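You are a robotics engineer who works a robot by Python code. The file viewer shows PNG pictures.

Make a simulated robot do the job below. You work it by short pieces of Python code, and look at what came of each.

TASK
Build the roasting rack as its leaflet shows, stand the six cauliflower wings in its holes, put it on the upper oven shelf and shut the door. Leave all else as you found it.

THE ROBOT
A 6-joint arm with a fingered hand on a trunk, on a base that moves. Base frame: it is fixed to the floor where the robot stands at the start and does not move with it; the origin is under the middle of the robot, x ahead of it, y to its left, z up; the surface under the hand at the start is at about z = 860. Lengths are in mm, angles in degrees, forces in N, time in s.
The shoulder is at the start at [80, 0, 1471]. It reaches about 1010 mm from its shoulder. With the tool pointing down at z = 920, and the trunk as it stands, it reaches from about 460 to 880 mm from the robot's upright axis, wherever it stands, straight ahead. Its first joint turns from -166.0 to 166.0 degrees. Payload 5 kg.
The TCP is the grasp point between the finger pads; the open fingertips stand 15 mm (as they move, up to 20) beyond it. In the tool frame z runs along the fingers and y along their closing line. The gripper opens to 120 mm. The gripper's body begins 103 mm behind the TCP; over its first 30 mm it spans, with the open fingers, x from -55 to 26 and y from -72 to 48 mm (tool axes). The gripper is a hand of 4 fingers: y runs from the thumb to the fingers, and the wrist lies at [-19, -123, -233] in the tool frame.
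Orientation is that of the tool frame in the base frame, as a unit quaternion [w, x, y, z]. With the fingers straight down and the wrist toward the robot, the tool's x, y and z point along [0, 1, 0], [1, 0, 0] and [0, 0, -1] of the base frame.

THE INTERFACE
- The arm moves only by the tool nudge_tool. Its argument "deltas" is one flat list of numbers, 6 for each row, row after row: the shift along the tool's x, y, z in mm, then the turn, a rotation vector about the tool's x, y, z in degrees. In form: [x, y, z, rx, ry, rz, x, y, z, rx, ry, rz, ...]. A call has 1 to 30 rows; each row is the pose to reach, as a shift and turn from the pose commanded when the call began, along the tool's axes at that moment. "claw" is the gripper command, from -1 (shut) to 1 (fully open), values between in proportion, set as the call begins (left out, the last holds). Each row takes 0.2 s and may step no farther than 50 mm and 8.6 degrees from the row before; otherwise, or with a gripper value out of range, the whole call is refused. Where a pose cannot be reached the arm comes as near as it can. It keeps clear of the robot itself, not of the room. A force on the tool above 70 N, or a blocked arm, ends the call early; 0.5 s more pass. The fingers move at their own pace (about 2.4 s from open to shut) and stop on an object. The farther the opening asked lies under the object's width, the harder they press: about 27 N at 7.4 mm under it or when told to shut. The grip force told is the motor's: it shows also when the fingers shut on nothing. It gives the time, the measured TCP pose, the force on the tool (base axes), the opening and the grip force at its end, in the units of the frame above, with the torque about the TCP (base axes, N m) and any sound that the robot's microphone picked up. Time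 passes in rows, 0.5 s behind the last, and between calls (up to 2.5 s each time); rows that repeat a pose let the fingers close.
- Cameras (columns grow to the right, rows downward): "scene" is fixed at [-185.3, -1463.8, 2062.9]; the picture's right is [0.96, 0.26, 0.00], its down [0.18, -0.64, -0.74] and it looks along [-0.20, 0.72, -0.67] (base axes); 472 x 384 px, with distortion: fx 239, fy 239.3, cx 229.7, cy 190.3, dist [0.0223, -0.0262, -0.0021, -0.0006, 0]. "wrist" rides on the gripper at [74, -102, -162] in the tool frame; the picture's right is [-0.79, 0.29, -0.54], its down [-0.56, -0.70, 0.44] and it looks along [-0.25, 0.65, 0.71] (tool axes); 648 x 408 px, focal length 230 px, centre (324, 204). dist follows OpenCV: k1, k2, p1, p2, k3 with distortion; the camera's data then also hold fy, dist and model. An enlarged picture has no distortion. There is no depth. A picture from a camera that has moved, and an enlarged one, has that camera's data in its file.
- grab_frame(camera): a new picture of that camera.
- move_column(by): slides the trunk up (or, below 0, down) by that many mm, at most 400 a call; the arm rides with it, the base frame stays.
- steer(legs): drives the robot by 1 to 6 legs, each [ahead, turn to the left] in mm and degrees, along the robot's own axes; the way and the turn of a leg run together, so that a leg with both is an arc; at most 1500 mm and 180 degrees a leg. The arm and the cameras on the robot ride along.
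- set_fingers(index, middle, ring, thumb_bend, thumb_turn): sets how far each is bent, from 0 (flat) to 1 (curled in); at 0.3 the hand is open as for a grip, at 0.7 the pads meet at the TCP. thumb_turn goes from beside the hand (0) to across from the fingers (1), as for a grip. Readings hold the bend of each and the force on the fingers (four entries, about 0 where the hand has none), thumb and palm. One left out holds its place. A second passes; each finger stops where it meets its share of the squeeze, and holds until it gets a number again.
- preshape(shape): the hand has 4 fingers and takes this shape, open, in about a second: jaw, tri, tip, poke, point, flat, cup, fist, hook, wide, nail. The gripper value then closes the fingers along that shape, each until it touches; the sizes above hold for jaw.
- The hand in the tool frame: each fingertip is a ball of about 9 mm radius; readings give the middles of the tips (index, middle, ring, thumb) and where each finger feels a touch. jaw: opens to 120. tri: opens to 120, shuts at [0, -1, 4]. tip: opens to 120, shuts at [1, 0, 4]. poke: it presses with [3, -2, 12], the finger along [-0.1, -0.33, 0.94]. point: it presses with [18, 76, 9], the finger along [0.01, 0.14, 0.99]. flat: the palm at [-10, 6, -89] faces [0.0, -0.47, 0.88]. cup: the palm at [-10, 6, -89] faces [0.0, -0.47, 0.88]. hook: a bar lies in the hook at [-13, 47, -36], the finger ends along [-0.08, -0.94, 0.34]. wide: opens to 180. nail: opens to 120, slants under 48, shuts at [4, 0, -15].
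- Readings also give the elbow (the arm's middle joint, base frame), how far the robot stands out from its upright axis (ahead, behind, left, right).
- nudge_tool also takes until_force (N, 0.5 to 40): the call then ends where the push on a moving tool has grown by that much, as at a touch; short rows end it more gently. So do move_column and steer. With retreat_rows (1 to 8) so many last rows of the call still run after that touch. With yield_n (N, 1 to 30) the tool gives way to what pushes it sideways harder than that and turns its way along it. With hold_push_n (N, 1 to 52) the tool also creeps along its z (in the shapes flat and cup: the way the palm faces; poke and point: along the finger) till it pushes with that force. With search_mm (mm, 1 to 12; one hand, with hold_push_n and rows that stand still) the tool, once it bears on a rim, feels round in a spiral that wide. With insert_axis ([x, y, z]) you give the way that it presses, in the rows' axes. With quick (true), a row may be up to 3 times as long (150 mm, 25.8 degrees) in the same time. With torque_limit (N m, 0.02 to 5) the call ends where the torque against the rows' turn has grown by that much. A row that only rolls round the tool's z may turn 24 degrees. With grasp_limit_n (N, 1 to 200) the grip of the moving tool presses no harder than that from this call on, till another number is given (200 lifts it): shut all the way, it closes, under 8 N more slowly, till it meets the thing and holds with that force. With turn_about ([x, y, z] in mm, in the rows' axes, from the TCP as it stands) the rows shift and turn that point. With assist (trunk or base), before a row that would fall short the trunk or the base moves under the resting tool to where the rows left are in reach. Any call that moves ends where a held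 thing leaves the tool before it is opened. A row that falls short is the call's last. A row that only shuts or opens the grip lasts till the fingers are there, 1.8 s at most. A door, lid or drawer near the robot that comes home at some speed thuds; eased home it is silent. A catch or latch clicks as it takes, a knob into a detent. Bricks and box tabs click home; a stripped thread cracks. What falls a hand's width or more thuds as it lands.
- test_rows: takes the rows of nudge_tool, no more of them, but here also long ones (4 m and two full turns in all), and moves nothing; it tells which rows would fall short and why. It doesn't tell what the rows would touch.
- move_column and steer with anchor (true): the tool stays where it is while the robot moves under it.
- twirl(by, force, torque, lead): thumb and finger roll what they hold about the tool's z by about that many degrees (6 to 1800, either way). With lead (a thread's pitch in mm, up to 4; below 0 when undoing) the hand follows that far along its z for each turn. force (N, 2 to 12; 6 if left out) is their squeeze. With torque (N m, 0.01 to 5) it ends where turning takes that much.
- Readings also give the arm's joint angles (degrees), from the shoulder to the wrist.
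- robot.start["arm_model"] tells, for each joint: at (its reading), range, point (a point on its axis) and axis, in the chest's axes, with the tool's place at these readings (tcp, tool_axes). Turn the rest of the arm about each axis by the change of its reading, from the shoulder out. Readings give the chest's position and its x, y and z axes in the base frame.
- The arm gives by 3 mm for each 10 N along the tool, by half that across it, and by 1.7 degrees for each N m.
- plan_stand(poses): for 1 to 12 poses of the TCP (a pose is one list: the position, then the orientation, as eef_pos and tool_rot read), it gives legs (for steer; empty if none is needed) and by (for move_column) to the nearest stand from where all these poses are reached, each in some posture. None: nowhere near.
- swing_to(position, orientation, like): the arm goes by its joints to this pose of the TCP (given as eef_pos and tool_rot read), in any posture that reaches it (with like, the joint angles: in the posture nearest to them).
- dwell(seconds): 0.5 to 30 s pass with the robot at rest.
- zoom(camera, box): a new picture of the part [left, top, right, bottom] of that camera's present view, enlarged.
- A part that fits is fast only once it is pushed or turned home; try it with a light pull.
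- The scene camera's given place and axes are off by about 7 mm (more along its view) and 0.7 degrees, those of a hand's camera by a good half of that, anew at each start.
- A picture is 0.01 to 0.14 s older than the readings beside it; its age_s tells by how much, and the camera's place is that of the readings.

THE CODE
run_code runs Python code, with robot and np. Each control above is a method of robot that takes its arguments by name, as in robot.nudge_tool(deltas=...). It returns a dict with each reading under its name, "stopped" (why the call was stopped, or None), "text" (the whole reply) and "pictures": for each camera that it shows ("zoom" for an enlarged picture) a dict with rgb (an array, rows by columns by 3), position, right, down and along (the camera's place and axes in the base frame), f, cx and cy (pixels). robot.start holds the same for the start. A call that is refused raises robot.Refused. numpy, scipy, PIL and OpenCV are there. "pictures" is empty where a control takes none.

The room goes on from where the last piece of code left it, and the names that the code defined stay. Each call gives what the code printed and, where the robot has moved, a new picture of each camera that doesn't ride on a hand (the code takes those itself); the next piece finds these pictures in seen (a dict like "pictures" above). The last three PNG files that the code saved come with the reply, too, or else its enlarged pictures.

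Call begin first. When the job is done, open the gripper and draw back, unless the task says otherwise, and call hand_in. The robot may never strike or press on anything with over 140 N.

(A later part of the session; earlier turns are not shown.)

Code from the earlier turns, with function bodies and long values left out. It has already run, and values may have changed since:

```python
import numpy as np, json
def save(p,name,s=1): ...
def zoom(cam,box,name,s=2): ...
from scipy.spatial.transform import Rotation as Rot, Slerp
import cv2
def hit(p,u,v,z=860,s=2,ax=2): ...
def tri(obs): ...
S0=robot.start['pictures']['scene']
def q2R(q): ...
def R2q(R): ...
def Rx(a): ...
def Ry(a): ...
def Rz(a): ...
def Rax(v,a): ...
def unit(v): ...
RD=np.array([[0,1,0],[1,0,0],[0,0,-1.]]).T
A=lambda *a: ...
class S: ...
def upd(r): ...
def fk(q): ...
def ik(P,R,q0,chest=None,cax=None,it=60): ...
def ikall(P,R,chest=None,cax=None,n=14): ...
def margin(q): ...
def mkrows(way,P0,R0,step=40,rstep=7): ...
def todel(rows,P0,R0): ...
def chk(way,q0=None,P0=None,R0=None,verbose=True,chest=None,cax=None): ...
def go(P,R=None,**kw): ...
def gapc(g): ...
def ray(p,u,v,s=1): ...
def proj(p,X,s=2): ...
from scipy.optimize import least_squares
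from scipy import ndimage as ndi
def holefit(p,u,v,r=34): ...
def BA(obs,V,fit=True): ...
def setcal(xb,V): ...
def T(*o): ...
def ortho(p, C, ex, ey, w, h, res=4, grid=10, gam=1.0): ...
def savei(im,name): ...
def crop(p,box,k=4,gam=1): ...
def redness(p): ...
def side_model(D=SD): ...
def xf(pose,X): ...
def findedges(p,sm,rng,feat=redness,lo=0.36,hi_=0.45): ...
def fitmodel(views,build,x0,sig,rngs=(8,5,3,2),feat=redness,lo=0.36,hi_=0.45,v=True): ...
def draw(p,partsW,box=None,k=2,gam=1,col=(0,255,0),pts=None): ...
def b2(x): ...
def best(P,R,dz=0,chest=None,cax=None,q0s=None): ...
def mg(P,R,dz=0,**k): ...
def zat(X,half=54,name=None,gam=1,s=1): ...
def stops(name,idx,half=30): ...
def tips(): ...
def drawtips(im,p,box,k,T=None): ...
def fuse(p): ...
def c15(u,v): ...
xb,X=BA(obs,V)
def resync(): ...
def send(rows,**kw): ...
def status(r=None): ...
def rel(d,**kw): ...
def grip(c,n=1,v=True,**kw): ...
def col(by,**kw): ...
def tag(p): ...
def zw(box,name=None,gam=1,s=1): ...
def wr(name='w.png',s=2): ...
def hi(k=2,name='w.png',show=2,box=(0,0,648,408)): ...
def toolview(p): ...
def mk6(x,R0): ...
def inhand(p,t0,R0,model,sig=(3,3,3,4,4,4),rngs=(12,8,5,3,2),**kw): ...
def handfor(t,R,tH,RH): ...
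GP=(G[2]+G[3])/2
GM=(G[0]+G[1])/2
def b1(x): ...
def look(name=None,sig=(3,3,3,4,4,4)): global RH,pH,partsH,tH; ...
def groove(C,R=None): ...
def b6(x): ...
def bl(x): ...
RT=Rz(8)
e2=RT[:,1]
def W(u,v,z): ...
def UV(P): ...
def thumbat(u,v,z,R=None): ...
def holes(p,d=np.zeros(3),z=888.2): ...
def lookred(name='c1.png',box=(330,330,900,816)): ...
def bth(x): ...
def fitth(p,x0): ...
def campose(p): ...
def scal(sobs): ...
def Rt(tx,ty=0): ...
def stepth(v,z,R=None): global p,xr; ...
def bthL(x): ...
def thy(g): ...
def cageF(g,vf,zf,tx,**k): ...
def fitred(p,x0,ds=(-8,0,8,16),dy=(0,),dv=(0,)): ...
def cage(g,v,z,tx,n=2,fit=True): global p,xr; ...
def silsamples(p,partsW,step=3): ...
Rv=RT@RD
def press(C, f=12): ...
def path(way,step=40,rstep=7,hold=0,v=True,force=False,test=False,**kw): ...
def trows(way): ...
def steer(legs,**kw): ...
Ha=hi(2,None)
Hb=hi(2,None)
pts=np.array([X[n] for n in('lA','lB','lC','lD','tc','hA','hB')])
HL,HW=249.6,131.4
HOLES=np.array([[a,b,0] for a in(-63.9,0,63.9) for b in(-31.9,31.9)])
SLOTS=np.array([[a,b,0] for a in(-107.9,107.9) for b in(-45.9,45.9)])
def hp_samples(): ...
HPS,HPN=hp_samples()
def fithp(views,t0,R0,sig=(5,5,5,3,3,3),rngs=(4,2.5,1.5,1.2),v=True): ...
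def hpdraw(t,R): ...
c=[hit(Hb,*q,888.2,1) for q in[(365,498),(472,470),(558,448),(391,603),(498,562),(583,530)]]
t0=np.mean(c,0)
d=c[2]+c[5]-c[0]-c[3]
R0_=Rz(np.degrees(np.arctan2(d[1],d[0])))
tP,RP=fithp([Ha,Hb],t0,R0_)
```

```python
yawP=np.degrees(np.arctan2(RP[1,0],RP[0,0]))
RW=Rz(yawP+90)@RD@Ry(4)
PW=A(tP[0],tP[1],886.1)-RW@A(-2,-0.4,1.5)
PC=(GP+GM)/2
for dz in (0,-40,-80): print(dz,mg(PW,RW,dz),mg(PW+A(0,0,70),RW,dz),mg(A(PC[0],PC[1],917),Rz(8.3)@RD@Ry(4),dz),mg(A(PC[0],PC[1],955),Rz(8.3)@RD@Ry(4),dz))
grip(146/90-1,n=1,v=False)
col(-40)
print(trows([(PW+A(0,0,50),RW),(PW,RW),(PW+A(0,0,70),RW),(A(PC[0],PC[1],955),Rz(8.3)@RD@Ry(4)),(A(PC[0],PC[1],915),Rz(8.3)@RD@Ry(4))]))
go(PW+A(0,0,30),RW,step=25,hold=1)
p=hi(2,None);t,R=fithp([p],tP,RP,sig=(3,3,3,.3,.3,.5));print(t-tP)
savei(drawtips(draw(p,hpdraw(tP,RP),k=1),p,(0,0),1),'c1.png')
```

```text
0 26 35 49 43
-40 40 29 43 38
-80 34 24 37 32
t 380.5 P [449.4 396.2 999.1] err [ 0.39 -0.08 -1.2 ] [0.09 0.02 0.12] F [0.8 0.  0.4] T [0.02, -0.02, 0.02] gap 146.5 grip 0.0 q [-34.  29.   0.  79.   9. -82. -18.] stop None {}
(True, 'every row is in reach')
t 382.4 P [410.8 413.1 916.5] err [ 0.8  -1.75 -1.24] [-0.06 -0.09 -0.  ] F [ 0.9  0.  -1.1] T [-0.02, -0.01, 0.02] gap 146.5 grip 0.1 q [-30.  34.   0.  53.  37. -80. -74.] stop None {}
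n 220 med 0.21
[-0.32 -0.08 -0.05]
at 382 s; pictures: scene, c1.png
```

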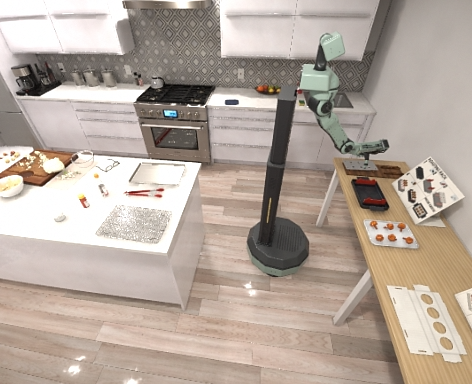

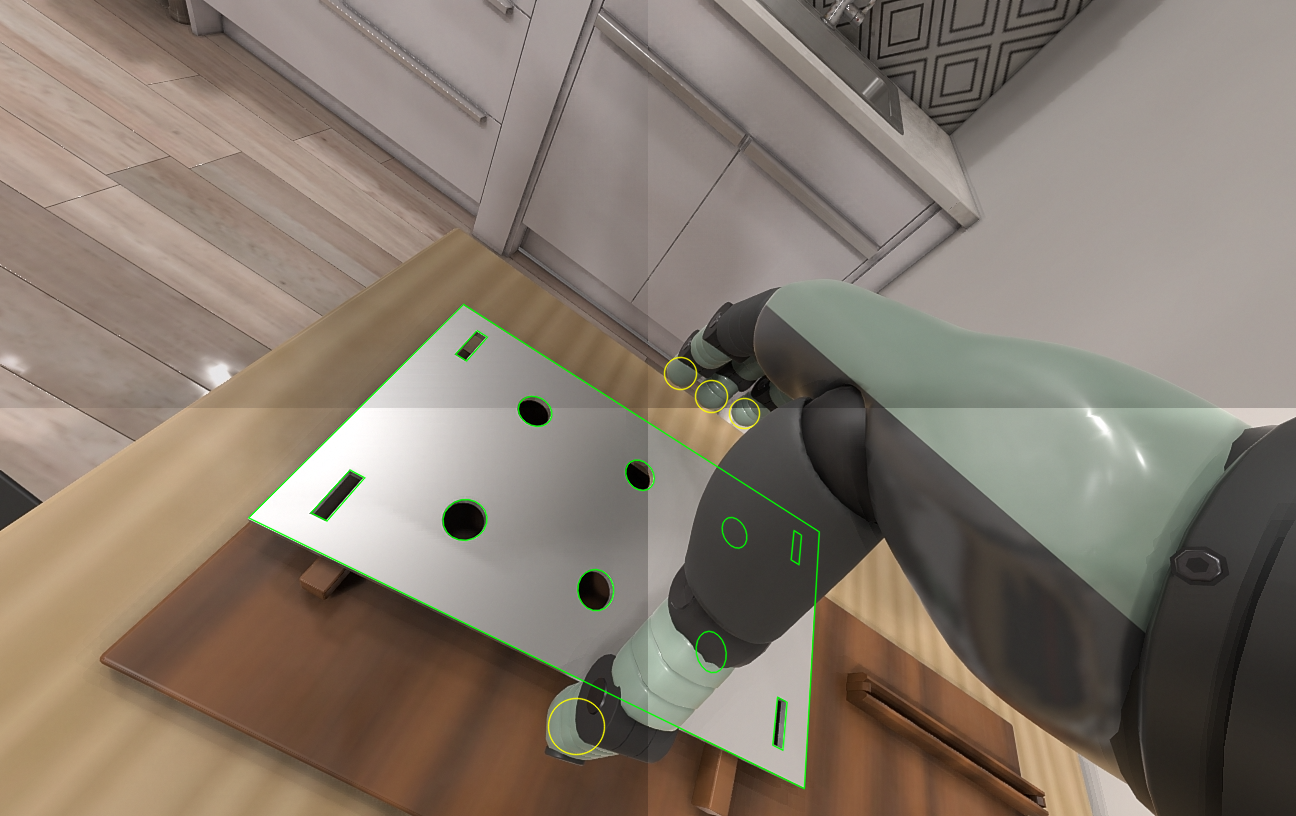

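```python
go(PW,RW,step=5,hold=1,until_force=3)
p=hi(2,None);t,R=fithp([p],tP,RP,sig=(3,3,3,.3,.3,.5));print(t-tP, 'in tool',p['R'].T@(t-p['P']))
S.learn=False
grip(136/90-1,n=1,v=False)
grip(-1,n=3,grasp_limit_n=15)
print(S.r['finger forces'],S.r['fingertips'])
tK=S.Rc.T@(tP-S.Pc);RK=S.Rc.T@RP;RK0=RK.copy()
def lookhp(name=None):
    global tK,RK,pK
    pK=hi(2,None);pv=toolview(pK);pv.pop('g',None)
    tK,RK=fithp([pv],tK,RK,sig=(3,3,3,3,3,3),v=False)
    print(S.r['t'],'in tool',tK,'rot',np.degrees(Rot.from_matrix(RK0.T@RK).as_rotvec()),S.r['finger forces'],S.r['grip_force'],S.r['finger_gap'])
    if name: savei(drawtips(draw(pv,hpdraw(tK,RK),(100,150,1000,816),1.4),pv,(100,150),1.4,np.array(S.r['fingertips'])),name)
lookhp()
rel([0,0,5],step=1.5,hold=2);lookhp()
upd(robot.dwell(seconds=4));lookhp('c1.png');print(S.r['mean force'],S.r['touch'],S.r['fingertips'])
```

```text
t 384.0 P [411.7 415.  886.7] err [ 1.7   0.15 -1.04] [ 0.04  0.03 -0.24] F [0.7 1.  0.6] T [0.0, 0.0, -0.02] gap 146.5 grip 0.0 q [-30.  36.   0.  45.  38. -74. -78.] stop None {}
n 221 med 0.25
[-0.13 -0.01  0.13] in tool [-0.78  0.07 -1.25]
t 386.9 P [411.4 412.9 887.2] err [ 1.4  -1.95 -0.54] [-0.64 -0.15 -0.33] F [ 1.  -0.6  2.7] T [-0.36, -0.01, 0.05] gap 127.8 grip 15.2 q [-30.  36.   0.  45.  37. -74. -78.] stop None {'mean force': [0.22, -0.29, 1.01], 'touch': [[8.2, 63.8, 0.7], [-15.4, 64.6, 2.4], [-36.0, 63.5, -0.2], [1.4, -68.4, 0.5]]}
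[9.2, 5.9, 3.4, 0.0, 20.3, 0.0] [[7.0, 71.1, 2.0], [-15.2, 70.7, 3.8], [-36.2, 71.0, 1.0], [0.9, -73.8, 0.5]]
386.9 in tool [-0.77 -1.33 -0.4 ] rot [ 0.33 -0.02 -0.68] [9.2, 5.9, 3.4, 0.0, 20.3, 0.0] 15.2 127.8
t 388.6 P [413.  415.3 896.9] err [3.   0.45 4.16] [-1.29 -0.56 -0.3 ] F [-0.7  3.6  7.8] T [-0.82, -0.16, 0.08] gap 119.3 grip 14.4 q [-30.  36.   0.  46.  36. -76. -76.] stop None {'mean force': [-0.42, 3.16, 8.63], 'touch': [[7.9, 57.4, 5.1], [-13.8, 56.4, 5.4], [-35.1, 56.9, 0.8], [-2.1, -69.6, 9.4]]}
388.6 in tool [-0.3  -7.77  6.07] rot [ 2.54 -0.08 -0.8 ] [6.4, 3.5, 0.7, 0.0, 14.8, 0.0] 14.4 119.3
392.6 in tool [-0.32 -5.81  9.93] rot [ 2.7  -0.38 -1.48] [1.5, 1.3, 0.1, 0.0, 12.3, 0.0] 4.6 104.4
[-0.61, 2.61, 13.79] [[7.8, 51.2, 11.1], [-14.2, 51.5, 9.6], None, [-3.4, -63.2, 12.0]] [[8.4, 56.3, 5.3], [-13.8, 56.6, 4.6], [-35.1, 59.2, -0.5], [0.5, -62.1, 4.1]]
at 393 s; pictures: scene, c1.png
```

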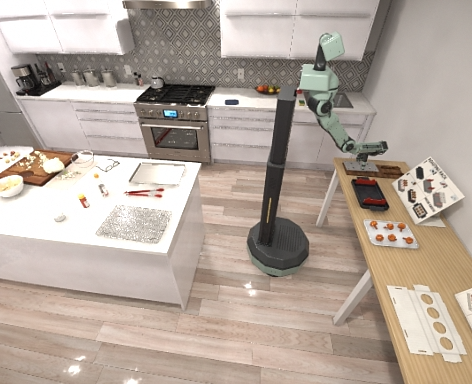

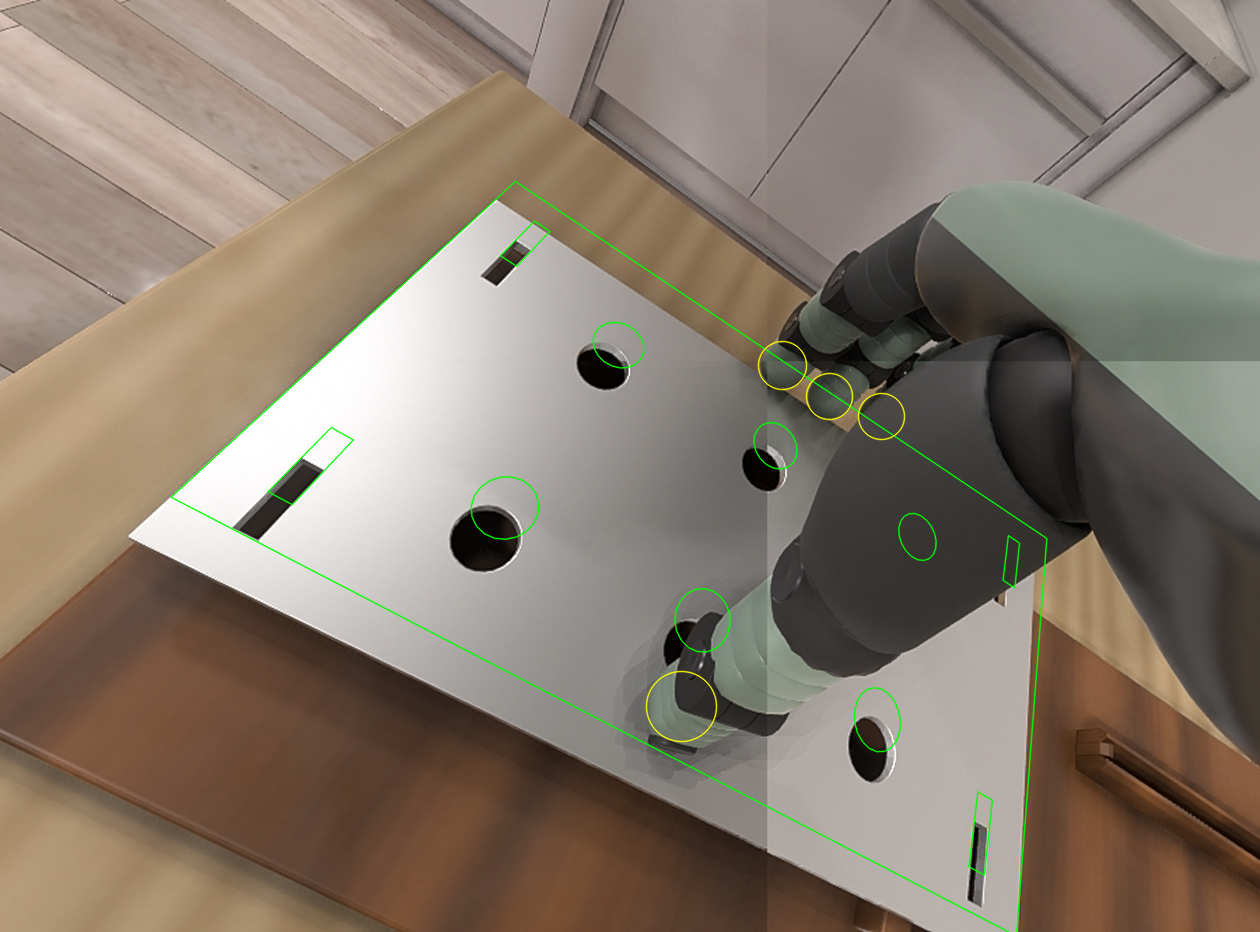

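```python
resync()
rel([0,0,14],step=5,claw=112/90-1)
S.learn=True
rel([0,0,60],step=20,claw=150/90-1)
go(W(500,250,1040),RT@RD,hold=1,v=False)
def settle(n=8):
    last=None
    for k in range(n):
        r=upd(robot.dwell(seconds=1.0));T=np.array(r['fingertips'])
        if last is not None and np.abs(T-last).max()<0.3: break
        last=T
    return T
ims=[]
for tb in (0.3,0.45,0.6):
    upd(robot.set_fingers(index=0.2,middle=0.2,ring=0.2,thumb_bend=tb,thumb_turn=1.0));T=settle(12);print(tb,S.r['t'],T.tolist(),S.r['bend'],S.r['finger_gap'])
    ims.append(robot.zoom(camera='scene',box=[352,128,402,168])['pictures']['zoom']['rgb'])
savei(np.hstack(ims),'c1.png')
```

```text
t 393.5 P [411.2 414.3 906.3] err [-0.1 -2.6 -7.3] [ 0.77  0.42 -0.03] F [-0.2  0.6 -0.4] T [-0.04, -0.02, 0.01] gap 111.0 grip 0.1 q [-30.  35.   0.  50.  37. -78. -75.] stop None {}
t 394.6 P [411.1 412.4 966.3] err [-0.2 -4.5 -7.3] [0.88 0.43 0.08] F [ 0.1  0.9 -0.8] T [0.05, 0.01, 0.01] gap 149.0 grip 0.0 q [-30.  34.   0.  62.  36. -87. -69.] stop None {}
0.3 402.3 [[10.1, 86.6, -4.2], [-14.8, 90.6, 0.9], [-38.2, 86.6, -6.2], [0.5, -69.7, 1.8]] [0.2, 0.2, 0.2, 0.23, 0.98] 142.0
0.45 405.3 [[10.1, 86.6, -4.2], [-14.8, 90.6, 0.9], [-38.2, 86.6, -6.2], [-3.3, -71.4, 1.0]] [0.2, 0.2, 0.2, 0.12, 1.0] 143.1
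0.6 408.3 [[10.1, 86.6, -4.2], [-14.8, 90.6, 0.9], [-38.2, 86.6, -6.2], [-4.0, -52.5, 4.5]] [0.2, 0.2, 0.2, 0.17, 1.0] 126.0
at 408 s; pictures: scene, c1.png
```

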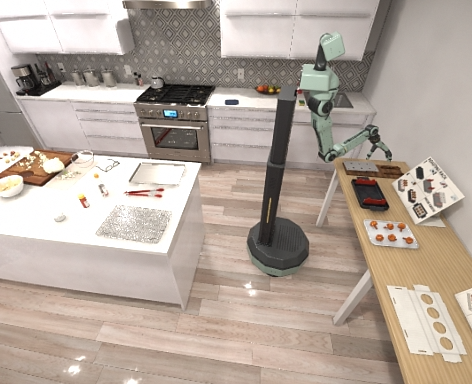

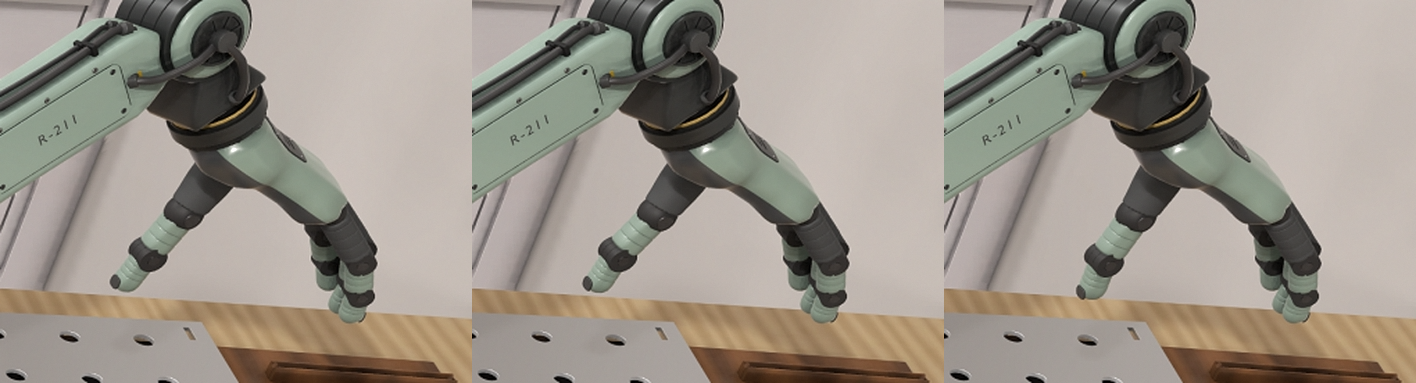

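```python
ims=[]
for tb,fb in ((0.65,0.14),(0.72,0.08),(0.8,0.03)):
    upd(robot.set_fingers(index=fb,middle=fb,ring=fb,thumb_bend=tb,thumb_turn=1.0));T=settle(12);print(tb,fb,S.r['t'],T.tolist(),S.r['bend'],S.r['finger_gap'])
    zz=robot.zoom(camera='scene',box=[358,138,398,170])['pictures']['zoom'];im=zz['rgb'].copy()
    for t in tips():
        a=proj(zz,np.array([t,t-S.R[:,2]*40]),1).astype(int);cv2.line(im,tuple(a[0].tolist()),tuple(a[1].tolist()),(255,0,0),1)
    ims.append(im)
savei(np.hstack(ims),'c1.png')
```

```text
0.65 0.14 411.3 [[12.0, 96.0, -11.0], [-14.2, 102.3, -3.9], [-38.7, 96.5, -10.6], [-4.6, -45.0, 7.6]] [0.14, 0.14, 0.14, 0.17, 1.0] 128.6
0.72 0.08 415.6 [[13.2, 105.5, -17.7], [-13.7, 114.3, -11.1], [-39.7, 106.1, -17.8], [-3.3, -29.2, 8.4]] [0.08, 0.08, 0.08, 0.22, 1.0] 121.7
0.8 0.03 418.8 [[13.9, 111.2, -24.0], [-13.4, 122.4, -17.9], [-40.9, 112.2, -24.3], [-2.7, -16.1, 7.4]] [0.03, 0.03, 0.04, 0.32, 1.0] 117.3
at 419 s; pictures: scene, c1.png
```

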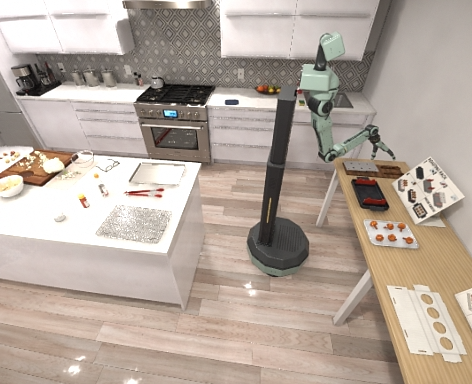

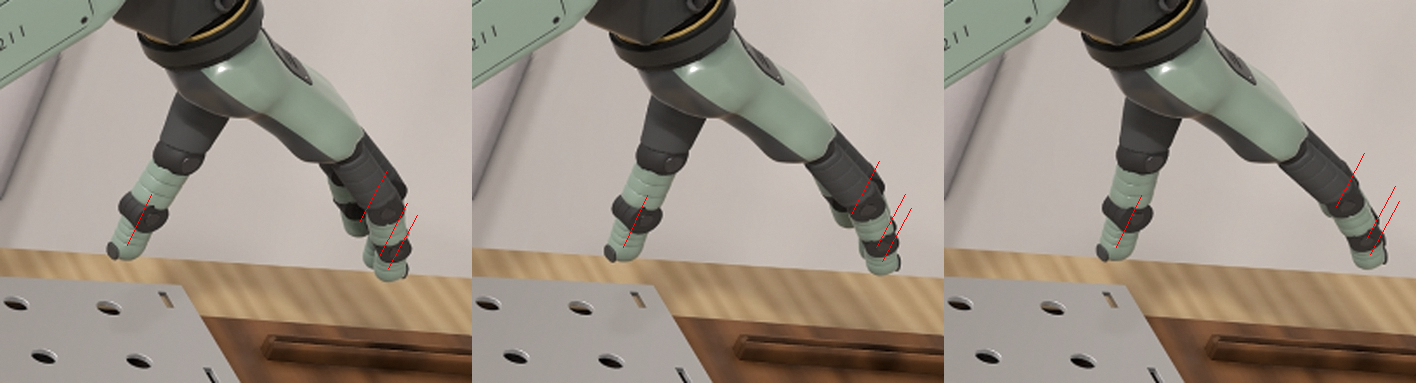

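```python
upd(robot.set_fingers(index=0.18,middle=0.205,ring=0.18,thumb_bend=0.57,thumb_turn=1.0));TC=settle(12);print(TC.tolist())
upd(robot.set_fingers(index=0.135,middle=0.16,ring=0.135,thumb_bend=0.52,thumb_turn=1.0));TO=settle(12);print(TO.tolist())
go(W(500,310,1010),RT@Rz(60)@RD,hold=1,v=False);Ha=hi(2,None)
tP2,RP2=fithp([Ha],tP-e2*13,RP,sig=(8,8,1,.3,.3,2),rngs=(8,6,4,2.5,1.5));print(UV(tP2),np.degrees(Rot.from_matrix(RP2).as_rotvec()))
savei(draw(Ha,hpdraw(tP2,RP2),k=1),'c1.png')
```

```text
[[9.8, 90.2, -5.9], [-14.2, 90.2, 0.9], [-38.0, 90.0, -7.6], [-3.4, -59.2, 4.3]]
[[12.1, 97.8, -12.5], [-13.9, 97.7, -2.0], [-39.3, 97.6, -11.9], [-0.2, -63.5, 2.7]]
n 289 med 0.19
[466.23 340.14 888.17] [ 0.13  0.08 10.19]
at 431 s; pictures: scene, c1.png
```

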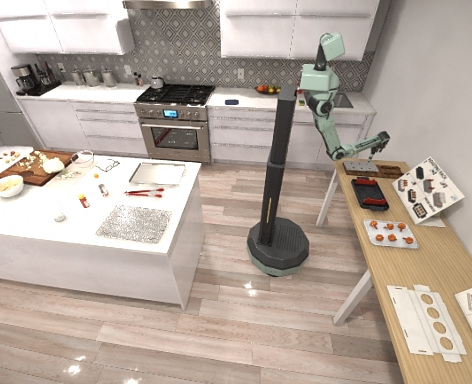

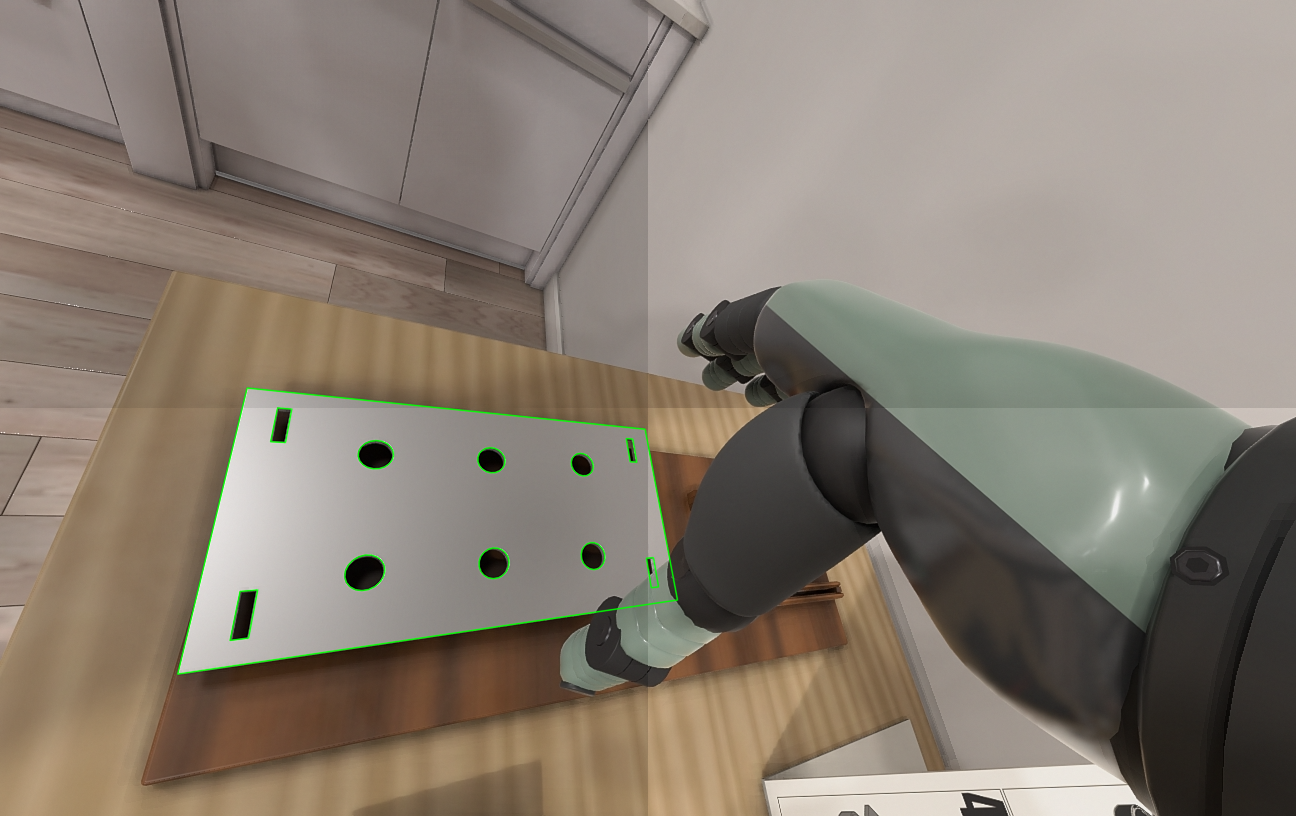

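```python
tP,RP=tP2,RP2;yawP=np.degrees(np.arctan2(RP[1,0],RP[0,0]))
RW=Rz(yawP+90)@RD@Ry(1.4)@Rx(4)
PW=A(tP[0],tP[1],886.1)-RW@A(-6,15.5,-1.8)
go(PW+A(0,0,35),RW,step=20,hold=1,test=True,v=False)
go(PW+A(0,0,2),RW,step=5,hold=1,until_force=3)
p=hi(2,None);t,R=fithp([p],tP,RP,sig=(3,3,3,.3,.3,.5));print(t-tP, 'in tool',p['R'].T@(t-p['P']))
S.learn=False
d=p['R']@(p['R'].T@(t-p['P'])-A(-6,15.5,-1.8-2.1));print(d)
rel(d,step=2,until_force=3)
upd(robot.nudge_tool(deltas=[0.]*6,grasp_limit_n=13))
print(S.r['fingertips'])
upd(robot.set_fingers(index=0.23,middle=0.25,ring=0.23,thumb_bend=0.63));print(S.r['finger forces'],S.r['fingertips'])
for k in range(3):
    upd(robot.dwell(seconds=1));print(S.r['finger forces'],S.r['fingertips'],S.r['mean force'],S.r['wrist_torque'])
tK=S.Rc.T@(tP-S.Pc);RK=S.Rc.T@RP;RK0=RK.copy();lookhp('c1.png')
```

```text
t 435.0 P [410.  381.7 879.7] err [-1.19 -3.61 -7.83] [0.94 0.89 0.06] F [0.1 0.4 0.3] T [-0.01, 0.01, -0.01] gap 149.0 grip 0.1 q [-29.  31.   0.  53.  34. -77. -77.] stop None {}
n 215 med 0.23
[ 0.04 -0.37 -0.6 ] in tool [-7.31 17.41 -9.84]
[1.1  2.45 5.78]
t 436.1 P [410.5 385.2 884.8] err [-1.79 -2.57 -8.51] [0.94 0.89 0.06] F [0.1 0.8 0.2] T [0.01, 0.0, -0.01] gap 150.4 grip 0.1 q [-29.  32.   0.  54.  34. -77. -76.] stop None {}
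[[12.1, 97.8, -12.5], [-14.0, 98.5, -2.0], [-39.3, 97.6, -11.9], [0.5, -66.7, 2.1]]
[3.4, 4.8, 4.4, 0.1, 12.0, 0.0] [[9.7, 87.1, -5.2], [-14.9, 84.9, 3.0], [-37.4, 85.8, -4.3], [-3.8, -62.5, 4.3]]
[4.2, 4.8, 5.7, 0.0, 13.7, 0.0] [[10.3, 86.3, -4.1], [-14.9, 84.9, 3.0], [-37.4, 85.8, -4.3], [-8.3, -62.3, 2.7]] [-1.74, 0.28, 3.02] [-0.04, -0.01, -0.08]
[4.2, 4.7, 5.7, 0.0, 13.6, 0.0] [[10.3, 86.3, -4.1], [-14.9, 84.9, 3.0], [-37.4, 85.8, -4.3], [-8.3, -62.3, 2.7]] [-1.78, 0.7, 2.74] [-0.07, -0.02, -0.09]
[4.2, 4.7, 5.6, 0.1, 13.7, 0.0] [[10.3, 86.3, -4.1], [-14.9, 84.9, 3.0], [-37.4, 85.8, -4.3], [-8.3, -62.3, 2.7]] [-1.75, 0.48, 2.54] [-0.01, -0.03, -0.06]
441.0 in tool [-7.43 12.69 -2.95] rot [-1.15 -0.53  0.57] [4.2, 4.7, 5.6, 0.1, 13.7, 0.0] 14.3 134.1
at 441 s; pictures: scene, c1.png
```

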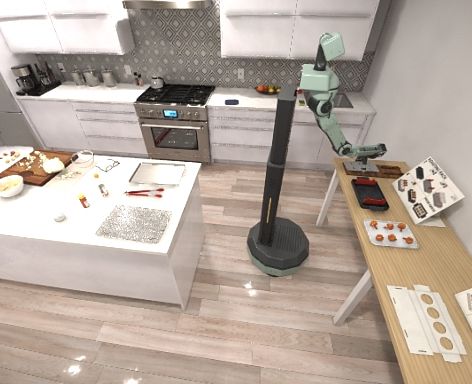

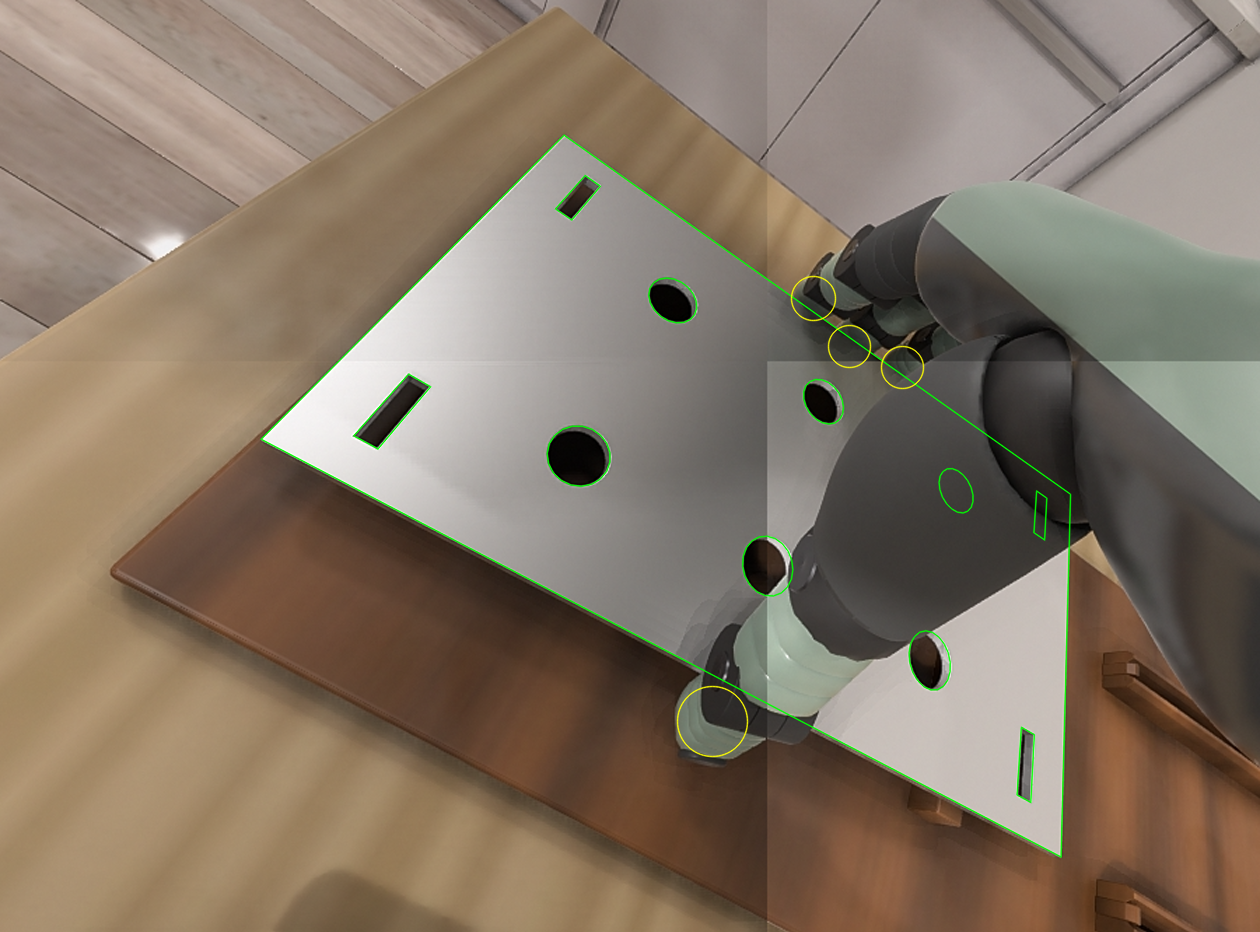

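```python
S.Pc=S.Pc+A(-1.5,-3.1,-8.1);S.Rc=Rot.from_rotvec(np.radians([0.94,0.89,0.06])).as_matrix()@S.Rc
def send(rows,**kw):
    r=upd(robot.nudge_tool(deltas=todel(rows,S.Pc,S.Rc),**kw))
    P,R=rows[-1];e=S.P-P;er=Rot.from_matrix(S.R@R.T).as_rotvec();S.err=(e,np.degrees(er))
    free=np.linalg.norm(S.F-S.F0)<3.0
    if r['stopped'] or any(k in kw for k in('yield_n','hold_push_n','turn_about')) or np.linalg.norm(e)>15: resync()
    elif free and np.linalg.norm(e)>4: S.Pc=P+0.8*e;S.Rc=Rot.from_rotvec(0.8*er).as_matrix()@R
    elif free and S.learn and np.linalg.norm(todel(rows[-1:],S.Pc,S.Rc))>1.5:
        S.Pc=P+0.25*e;S.Rc=Rot.from_rotvec(0.3*er).as_matrix()@R
    else: S.Pc=P.copy();S.Rc=R.copy()
    return r
rel([0,0,6],step=1.5,hold=2);lookhp()
for k in range(2):
    upd(robot.dwell(seconds=3));lookhp('c1.png')
print(S.r['mean force'],S.r['touch'],S.r['fingertips'])
```

```text
t 442.2 P [410.5 385.9 890.8] err [-0.29  1.23 -0.41] [-0.32 -0.26  0.13] F [ 0.4 -0.2 -0.4] T [-0.2, 0.01, -0.03] gap 133.0 grip 11.5 q [-29.  32.   0.  55.  33. -78. -75.] stop None {'mean force': [-0.07, 0.48, -0.54], 'touch': [[10.5, 76.8, -4.8], [-14.8, 78.0, -1.8], [-37.7, 78.1, -5.2], [-9.4, -53.8, 5.7]]}
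442.2 in tool [-7.86 12.09 -0.16] rot [ 0.79 -0.65  0.87] [2.9, 4.4, 4.7, 0.0, 11.0, 0.0] 11.5 133.0
445.2 in tool [-7.83 12.03  0.15] rot [ 1.   -0.62  0.88] [3.1, 4.5, 4.7, 0.0, 10.6, 0.1] 10.7 132.6
448.2 in tool [-7.82 12.03  0.15] rot [ 1.02 -0.63  0.88] [3.0, 4.4, 4.7, 0.0, 10.7, 0.0] 11.5 132.6
[-0.24, 1.3, 0.8] [[9.5, 77.1, -5.5], [-14.2, 77.2, -1.8], [-37.1, 78.0, -4.9], [-9.1, -53.4, 6.5]] [[10.2, 84.8, -3.7], [-15.0, 84.1, 3.1], [-36.5, 83.9, -5.6], [-10.2, -61.4, 3.3]]
at 448 s; pictures: scene, c1.png
```

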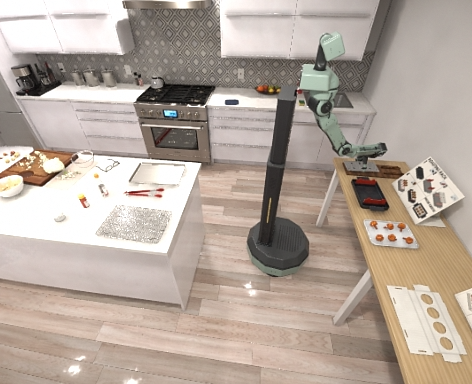

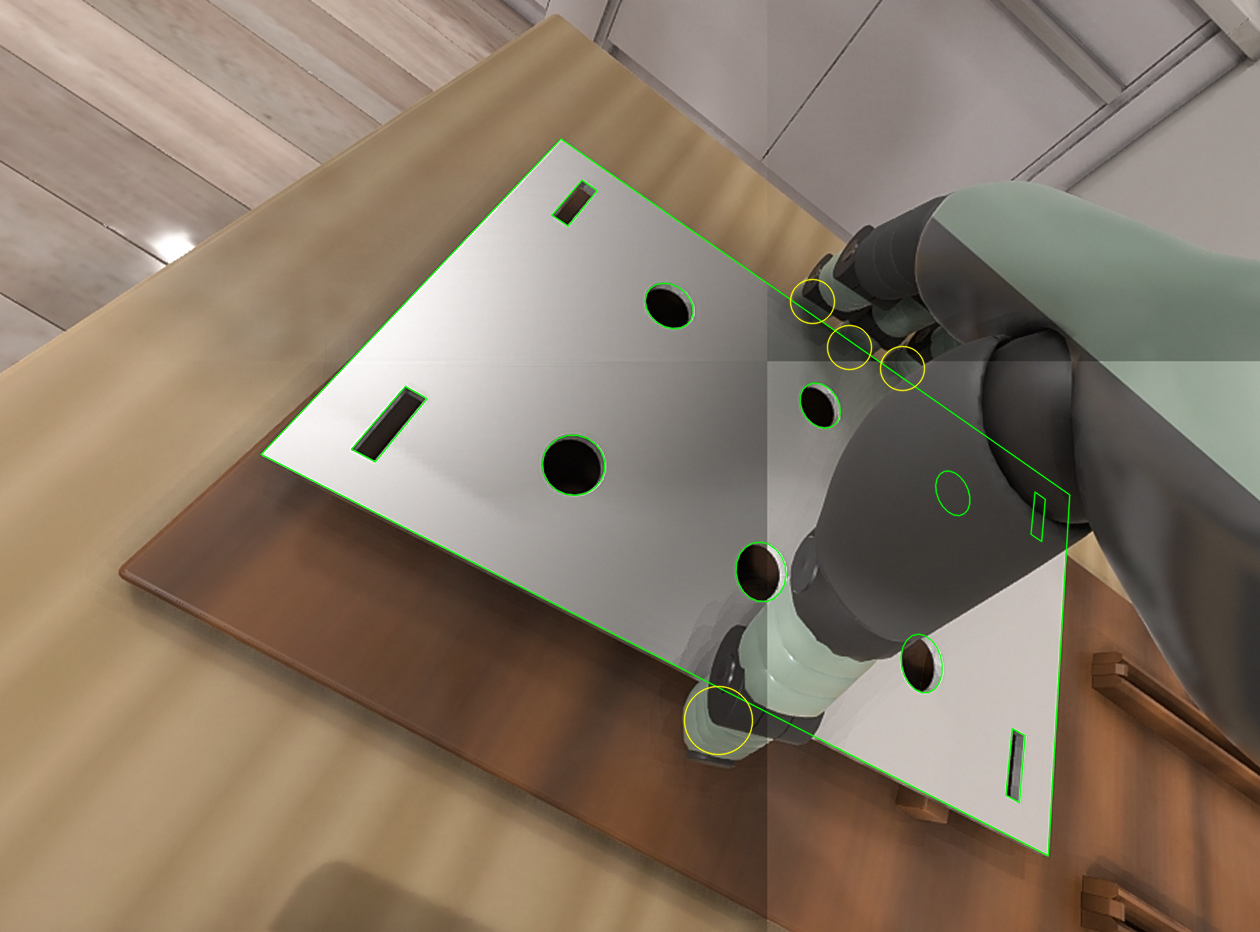

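```python
rel([0,0,-5],step=1.5,v=False)
upd(robot.set_fingers(index=0.11,middle=0.135,ring=0.11,thumb_bend=0.5));T=settle(10);print(T.tolist())
S.learn=True
rel([0,0,30],step=8)
upd(robot.set_fingers(thumb_bend=0.575));T=settle(10);print(T.tolist())
p=hi(2,None);tP,RP=fithp([p],tP,RP,sig=(5,5,1,.3,.3,2),rngs=(6,4,2.5,1.5));print(UV(tP),np.degrees(Rot.from_matrix(RP).as_rotvec()))
savei(drawtips(draw(p,hpdraw(tP,RP),k=1),p,(0,0),1),'c1.png')
```

```text
[[12.1, 100.2, -14.5], [-13.9, 103.6, -4.5], [-38.8, 102.1, -13.5], [-6.7, -74.1, 0.1]]
t 456.5 P [410.7 383.8 916.3] err [-0.09 -0.87  0.09] [ 0.03 -0.34  0.12] F [ 0.1 -0.6 -0.8] T [-0.03, -0.01, 0.02] gap 161.2 grip 0.1 q [-29.  31.   0.  60.  33. -82. -73.] stop None {}
[[12.1, 100.2, -14.5], [-13.9, 103.6, -4.5], [-38.8, 102.1, -13.5], [-4.6, -56.9, 5.6]]
n 225 med 0.21
[467.79 335.77 887.97] [-0.04  0.09 11.31]
at 460 s; pictures: scene, c1.png
```

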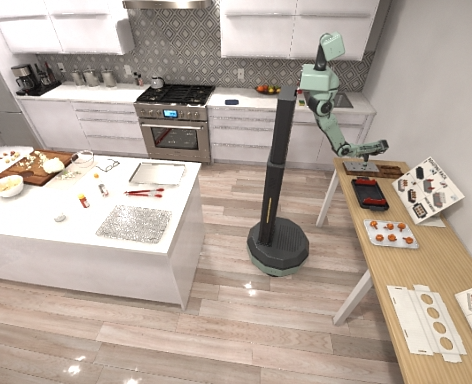

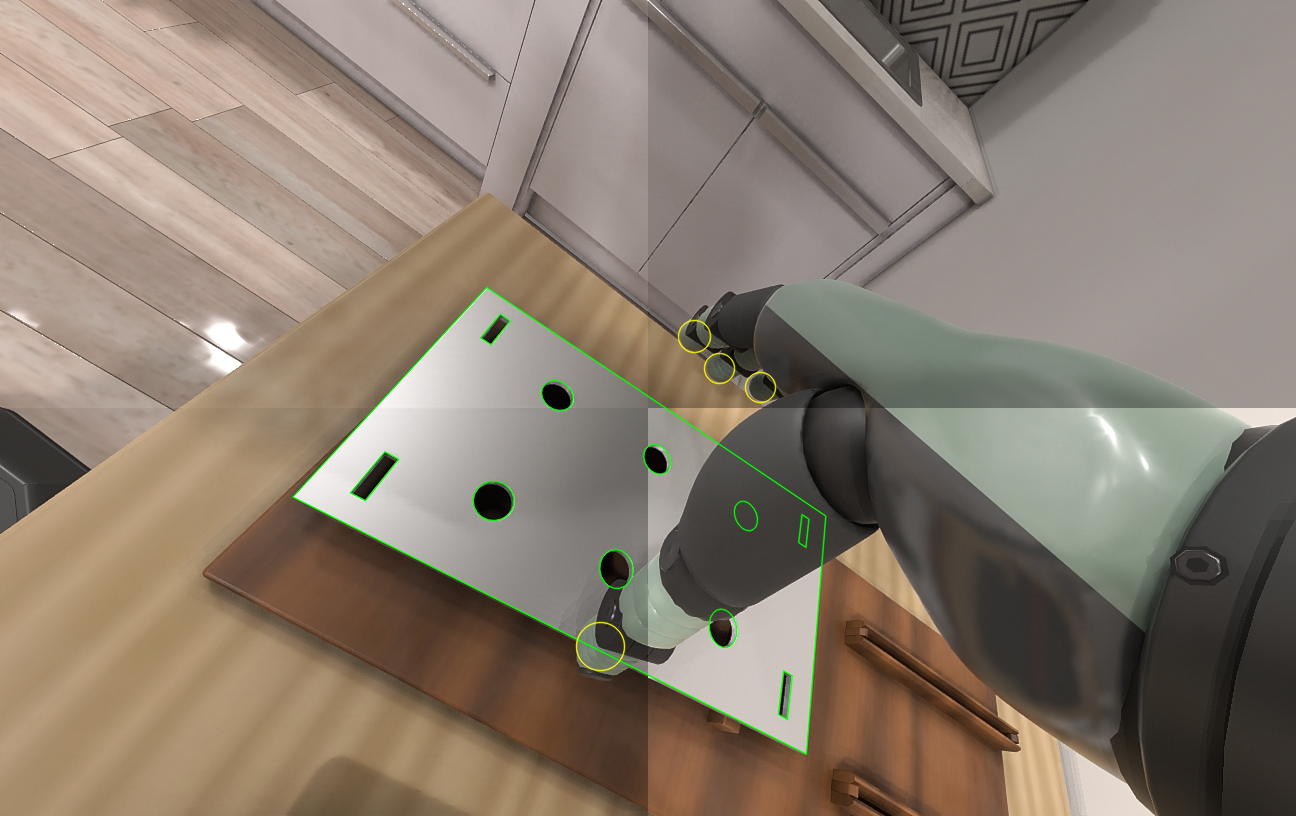

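```python
yawP=np.degrees(np.arctan2(RP[1,0],RP[0,0]))
RW=Rz(yawP+90)@RD@Rx(5.7)
cT=A(-9,21,-1.9-2.2)
PW=A(tP[0],tP[1],886.1)-RW@cT
go(PW+A(0,0,22),RW,step=8,v=False)
go(PW+A(0,0,2),RW,step=4,hold=1,until_force=3)
p=hi(2,None);t,R=fithp([p],tP,RP,sig=(3,3,3,.3,.3,.5))
S.learn=False
d=p['R']@(p['R'].T@(t-p['P'])-(cT-A(0,0,2.1)));print(d)
rel(d,step=1,until_force=2.5)
upd(robot.nudge_tool(deltas=[0.]*6,grasp_limit_n=15))
upd(robot.set_fingers(index=0.17,middle=0.2,ring=0.17,thumb_bend=0.68));print(S.r['finger forces'],S.r['fingertips'])
for k in range(2):
    upd(robot.dwell(seconds=1));print(S.r['finger forces'],S.r['fingertips'],S.r.get('touch'),S.r['mean force'],S.r['wrist_torque'])
tK=S.Rc.T@(tP-S.Pc);RK=S.Rc.T@RP;RK0=RK.copy();lookhp()
rel([0,0,6],step=1.5,hold=2);lookhp()
upd(robot.dwell(seconds=3));lookhp('c1.png')
print(S.r['mean force'],S.r['touch'],S.r['fingertips'])
```

```text
t 462.2 P [412.7 374.6 886.5] err [ 0.84 -0.35  0.39] [-0.06 -0.01  0.06] F [0.1 0.4 0.2] T [0.04, 0.03, -0.02] gap 145.1 grip 0.0 q [-29.  30.   0.  58.  30. -78. -76.] stop None {}
n 210 med 0.22
[ 0.71  0.42 -2.21]
t 463.2 P [413.2 376.2 883.9] err [ 0.42  0.91 -0.1 ] [-0.04 -0.01  0.05] F [-0.2  0.8  1. ] T [0.06, -0.03, 0.01] gap 144.2 grip 0.1 q [-29.  30.   0.  56.  30. -78. -76.] stop None {}
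[5.4, 5.7, 1.5, 0.0, 11.6, 0.0] [[11.3, 95.6, -10.7], [-14.8, 94.8, -0.1], [-38.5, 94.9, -9.5], [-2.2, -52.1, 6.1]]
[6.3, 6.0, 1.6, 0.0, 12.6, 0.0] [[11.3, 95.6, -10.7], [-14.8, 94.8, -0.1], [-38.5, 94.9, -9.5], [-2.2, -52.1, 6.1]] [[10.3, 87.3, -11.2], [-13.6, 87.2, -8.4], [-37.4, 87.3, -10.8], [-1.8, -44.4, 1.6]] [1.0, 0.66, 2.89] [0.0, 0.06, 0.05]
[6.2, 5.9, 1.4, 0.0, 12.5, 0.0] [[11.3, 95.6, -10.7], [-14.8, 94.8, -0.1], [-38.5, 94.9, -9.5], [-2.2, -52.1, 6.1]] [[10.7, 86.8, -11.9], [-14.4, 86.6, -9.0], [-37.7, 87.5, -11.0], [-2.5, -44.5, 2.5]] [0.8, 0.86, 3.0] [0.02, 0.08, 0.09]
466.8 in tool [-7.48 21.88 -4.62] rot [ 0.15  0.03 -0.79] [6.2, 5.9, 1.4, 0.0, 12.5, 0.0] 13.1 135.1
t 468.3 P [414.4 375.2 889.1] err [ 1.62 -0.09 -0.9 ] [-0.48 -0.17 -0.07] F [ 1.3 -0.7 -1.4] T [-0.13, 0.04, 0.03] gap 133.5 grip 11.6 q [-30.  30.   0.  58.  30. -79. -75.] stop None {'mean force': [-0.38, -0.21, -1.23], 'touch': [[11.0, 86.3, -9.0], [-14.0, 87.1, -7.4], [-39.1, 87.2, -9.1], [-5.3, -44.1, 6.1]]}
468.3 in tool [-9.64 21.26 -1.76] rot [ 1.12 -0.06  0.86] [4.2, 5.1, 2.3, 0.0, 11.3, 0.0] 11.6 133.5
471.3 in tool [-8.18 21.04 -1.27] rot [ 1.01 -0.02 -0.3 ] [4.1, 4.9, 2.4, 0.0, 11.7, 0.0] 12.0 133.1
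[0.81, 0.19, -1.06] [[10.5, 85.8, -9.7], [-14.0, 86.9, -6.2], [-37.2, 86.1, -8.6], [-3.1, -44.7, 7.3]] [[10.3, 93.7, -8.7], [-13.8, 93.6, 0.4], [-38.1, 93.1, -8.7], [-3.6, -52.4, 6.3]]
at 471 s; pictures: scene, c1.png
```

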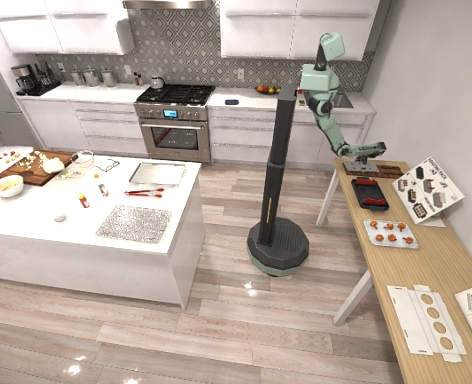

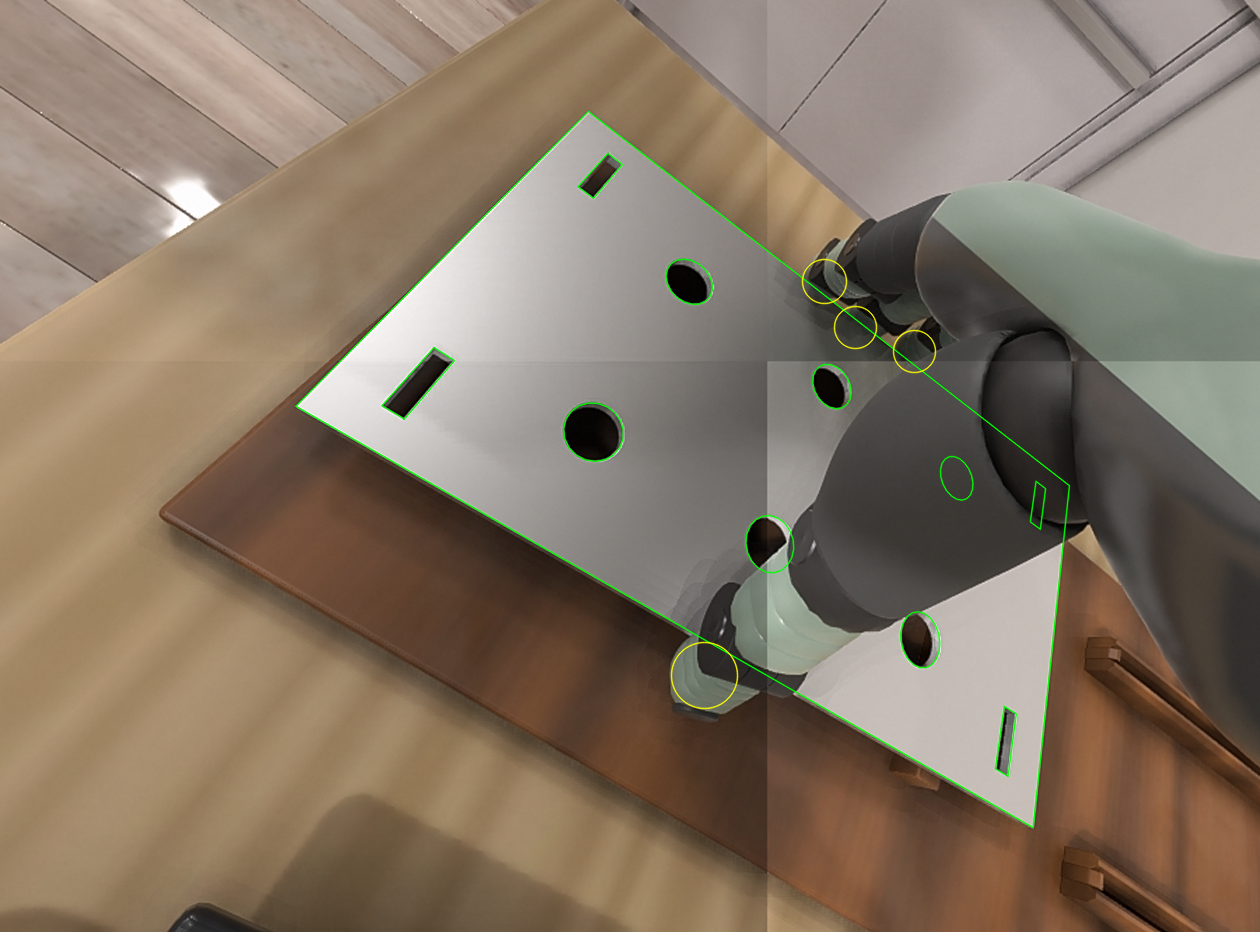

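```python
rel([0,0,-5],step=1.5,v=False)
upd(robot.set_fingers(index=0.06,middle=0.09,ring=0.06,thumb_bend=0.56));T=settle(10)
S.learn=True
rel([0,0,32],step=8,v=False)
upd(robot.set_fingers(index=0.095,middle=0.135,ring=0.095,thumb_bend=0.655));TC=settle(10);print(TC.tolist())
upd(robot.set_fingers(index=0.055,middle=0.095,ring=0.055,thumb_bend=0.62));T=settle(10);print(T.tolist())
p=hi(2,None);tP,RP=fithp([p],tP,RP,sig=(5,5,1,.3,.3,2),rngs=(6,4,2.5,1.5));print(UV(tP),np.degrees(Rot.from_matrix(RP).as_rotvec()))
savei(drawtips(draw(p,hpdraw(tP,RP),k=1),p,(0,0),1),'c1.png')
```

```text
[[13.1, 102.4, -17.1], [-14.2, 103.2, -4.5], [-40.2, 104.8, -17.4], [-4.8, -42.5, 7.5]]
[[14.1, 111.1, -25.2], [-14.1, 111.3, -10.2], [-41.2, 109.3, -21.6], [-5.1, -46.3, 6.9]]
n 225 med 0.21
[468.05 335.66 888.09] [-0.03  0.08 11.11]
at 496 s; pictures: scene, c1.png
```

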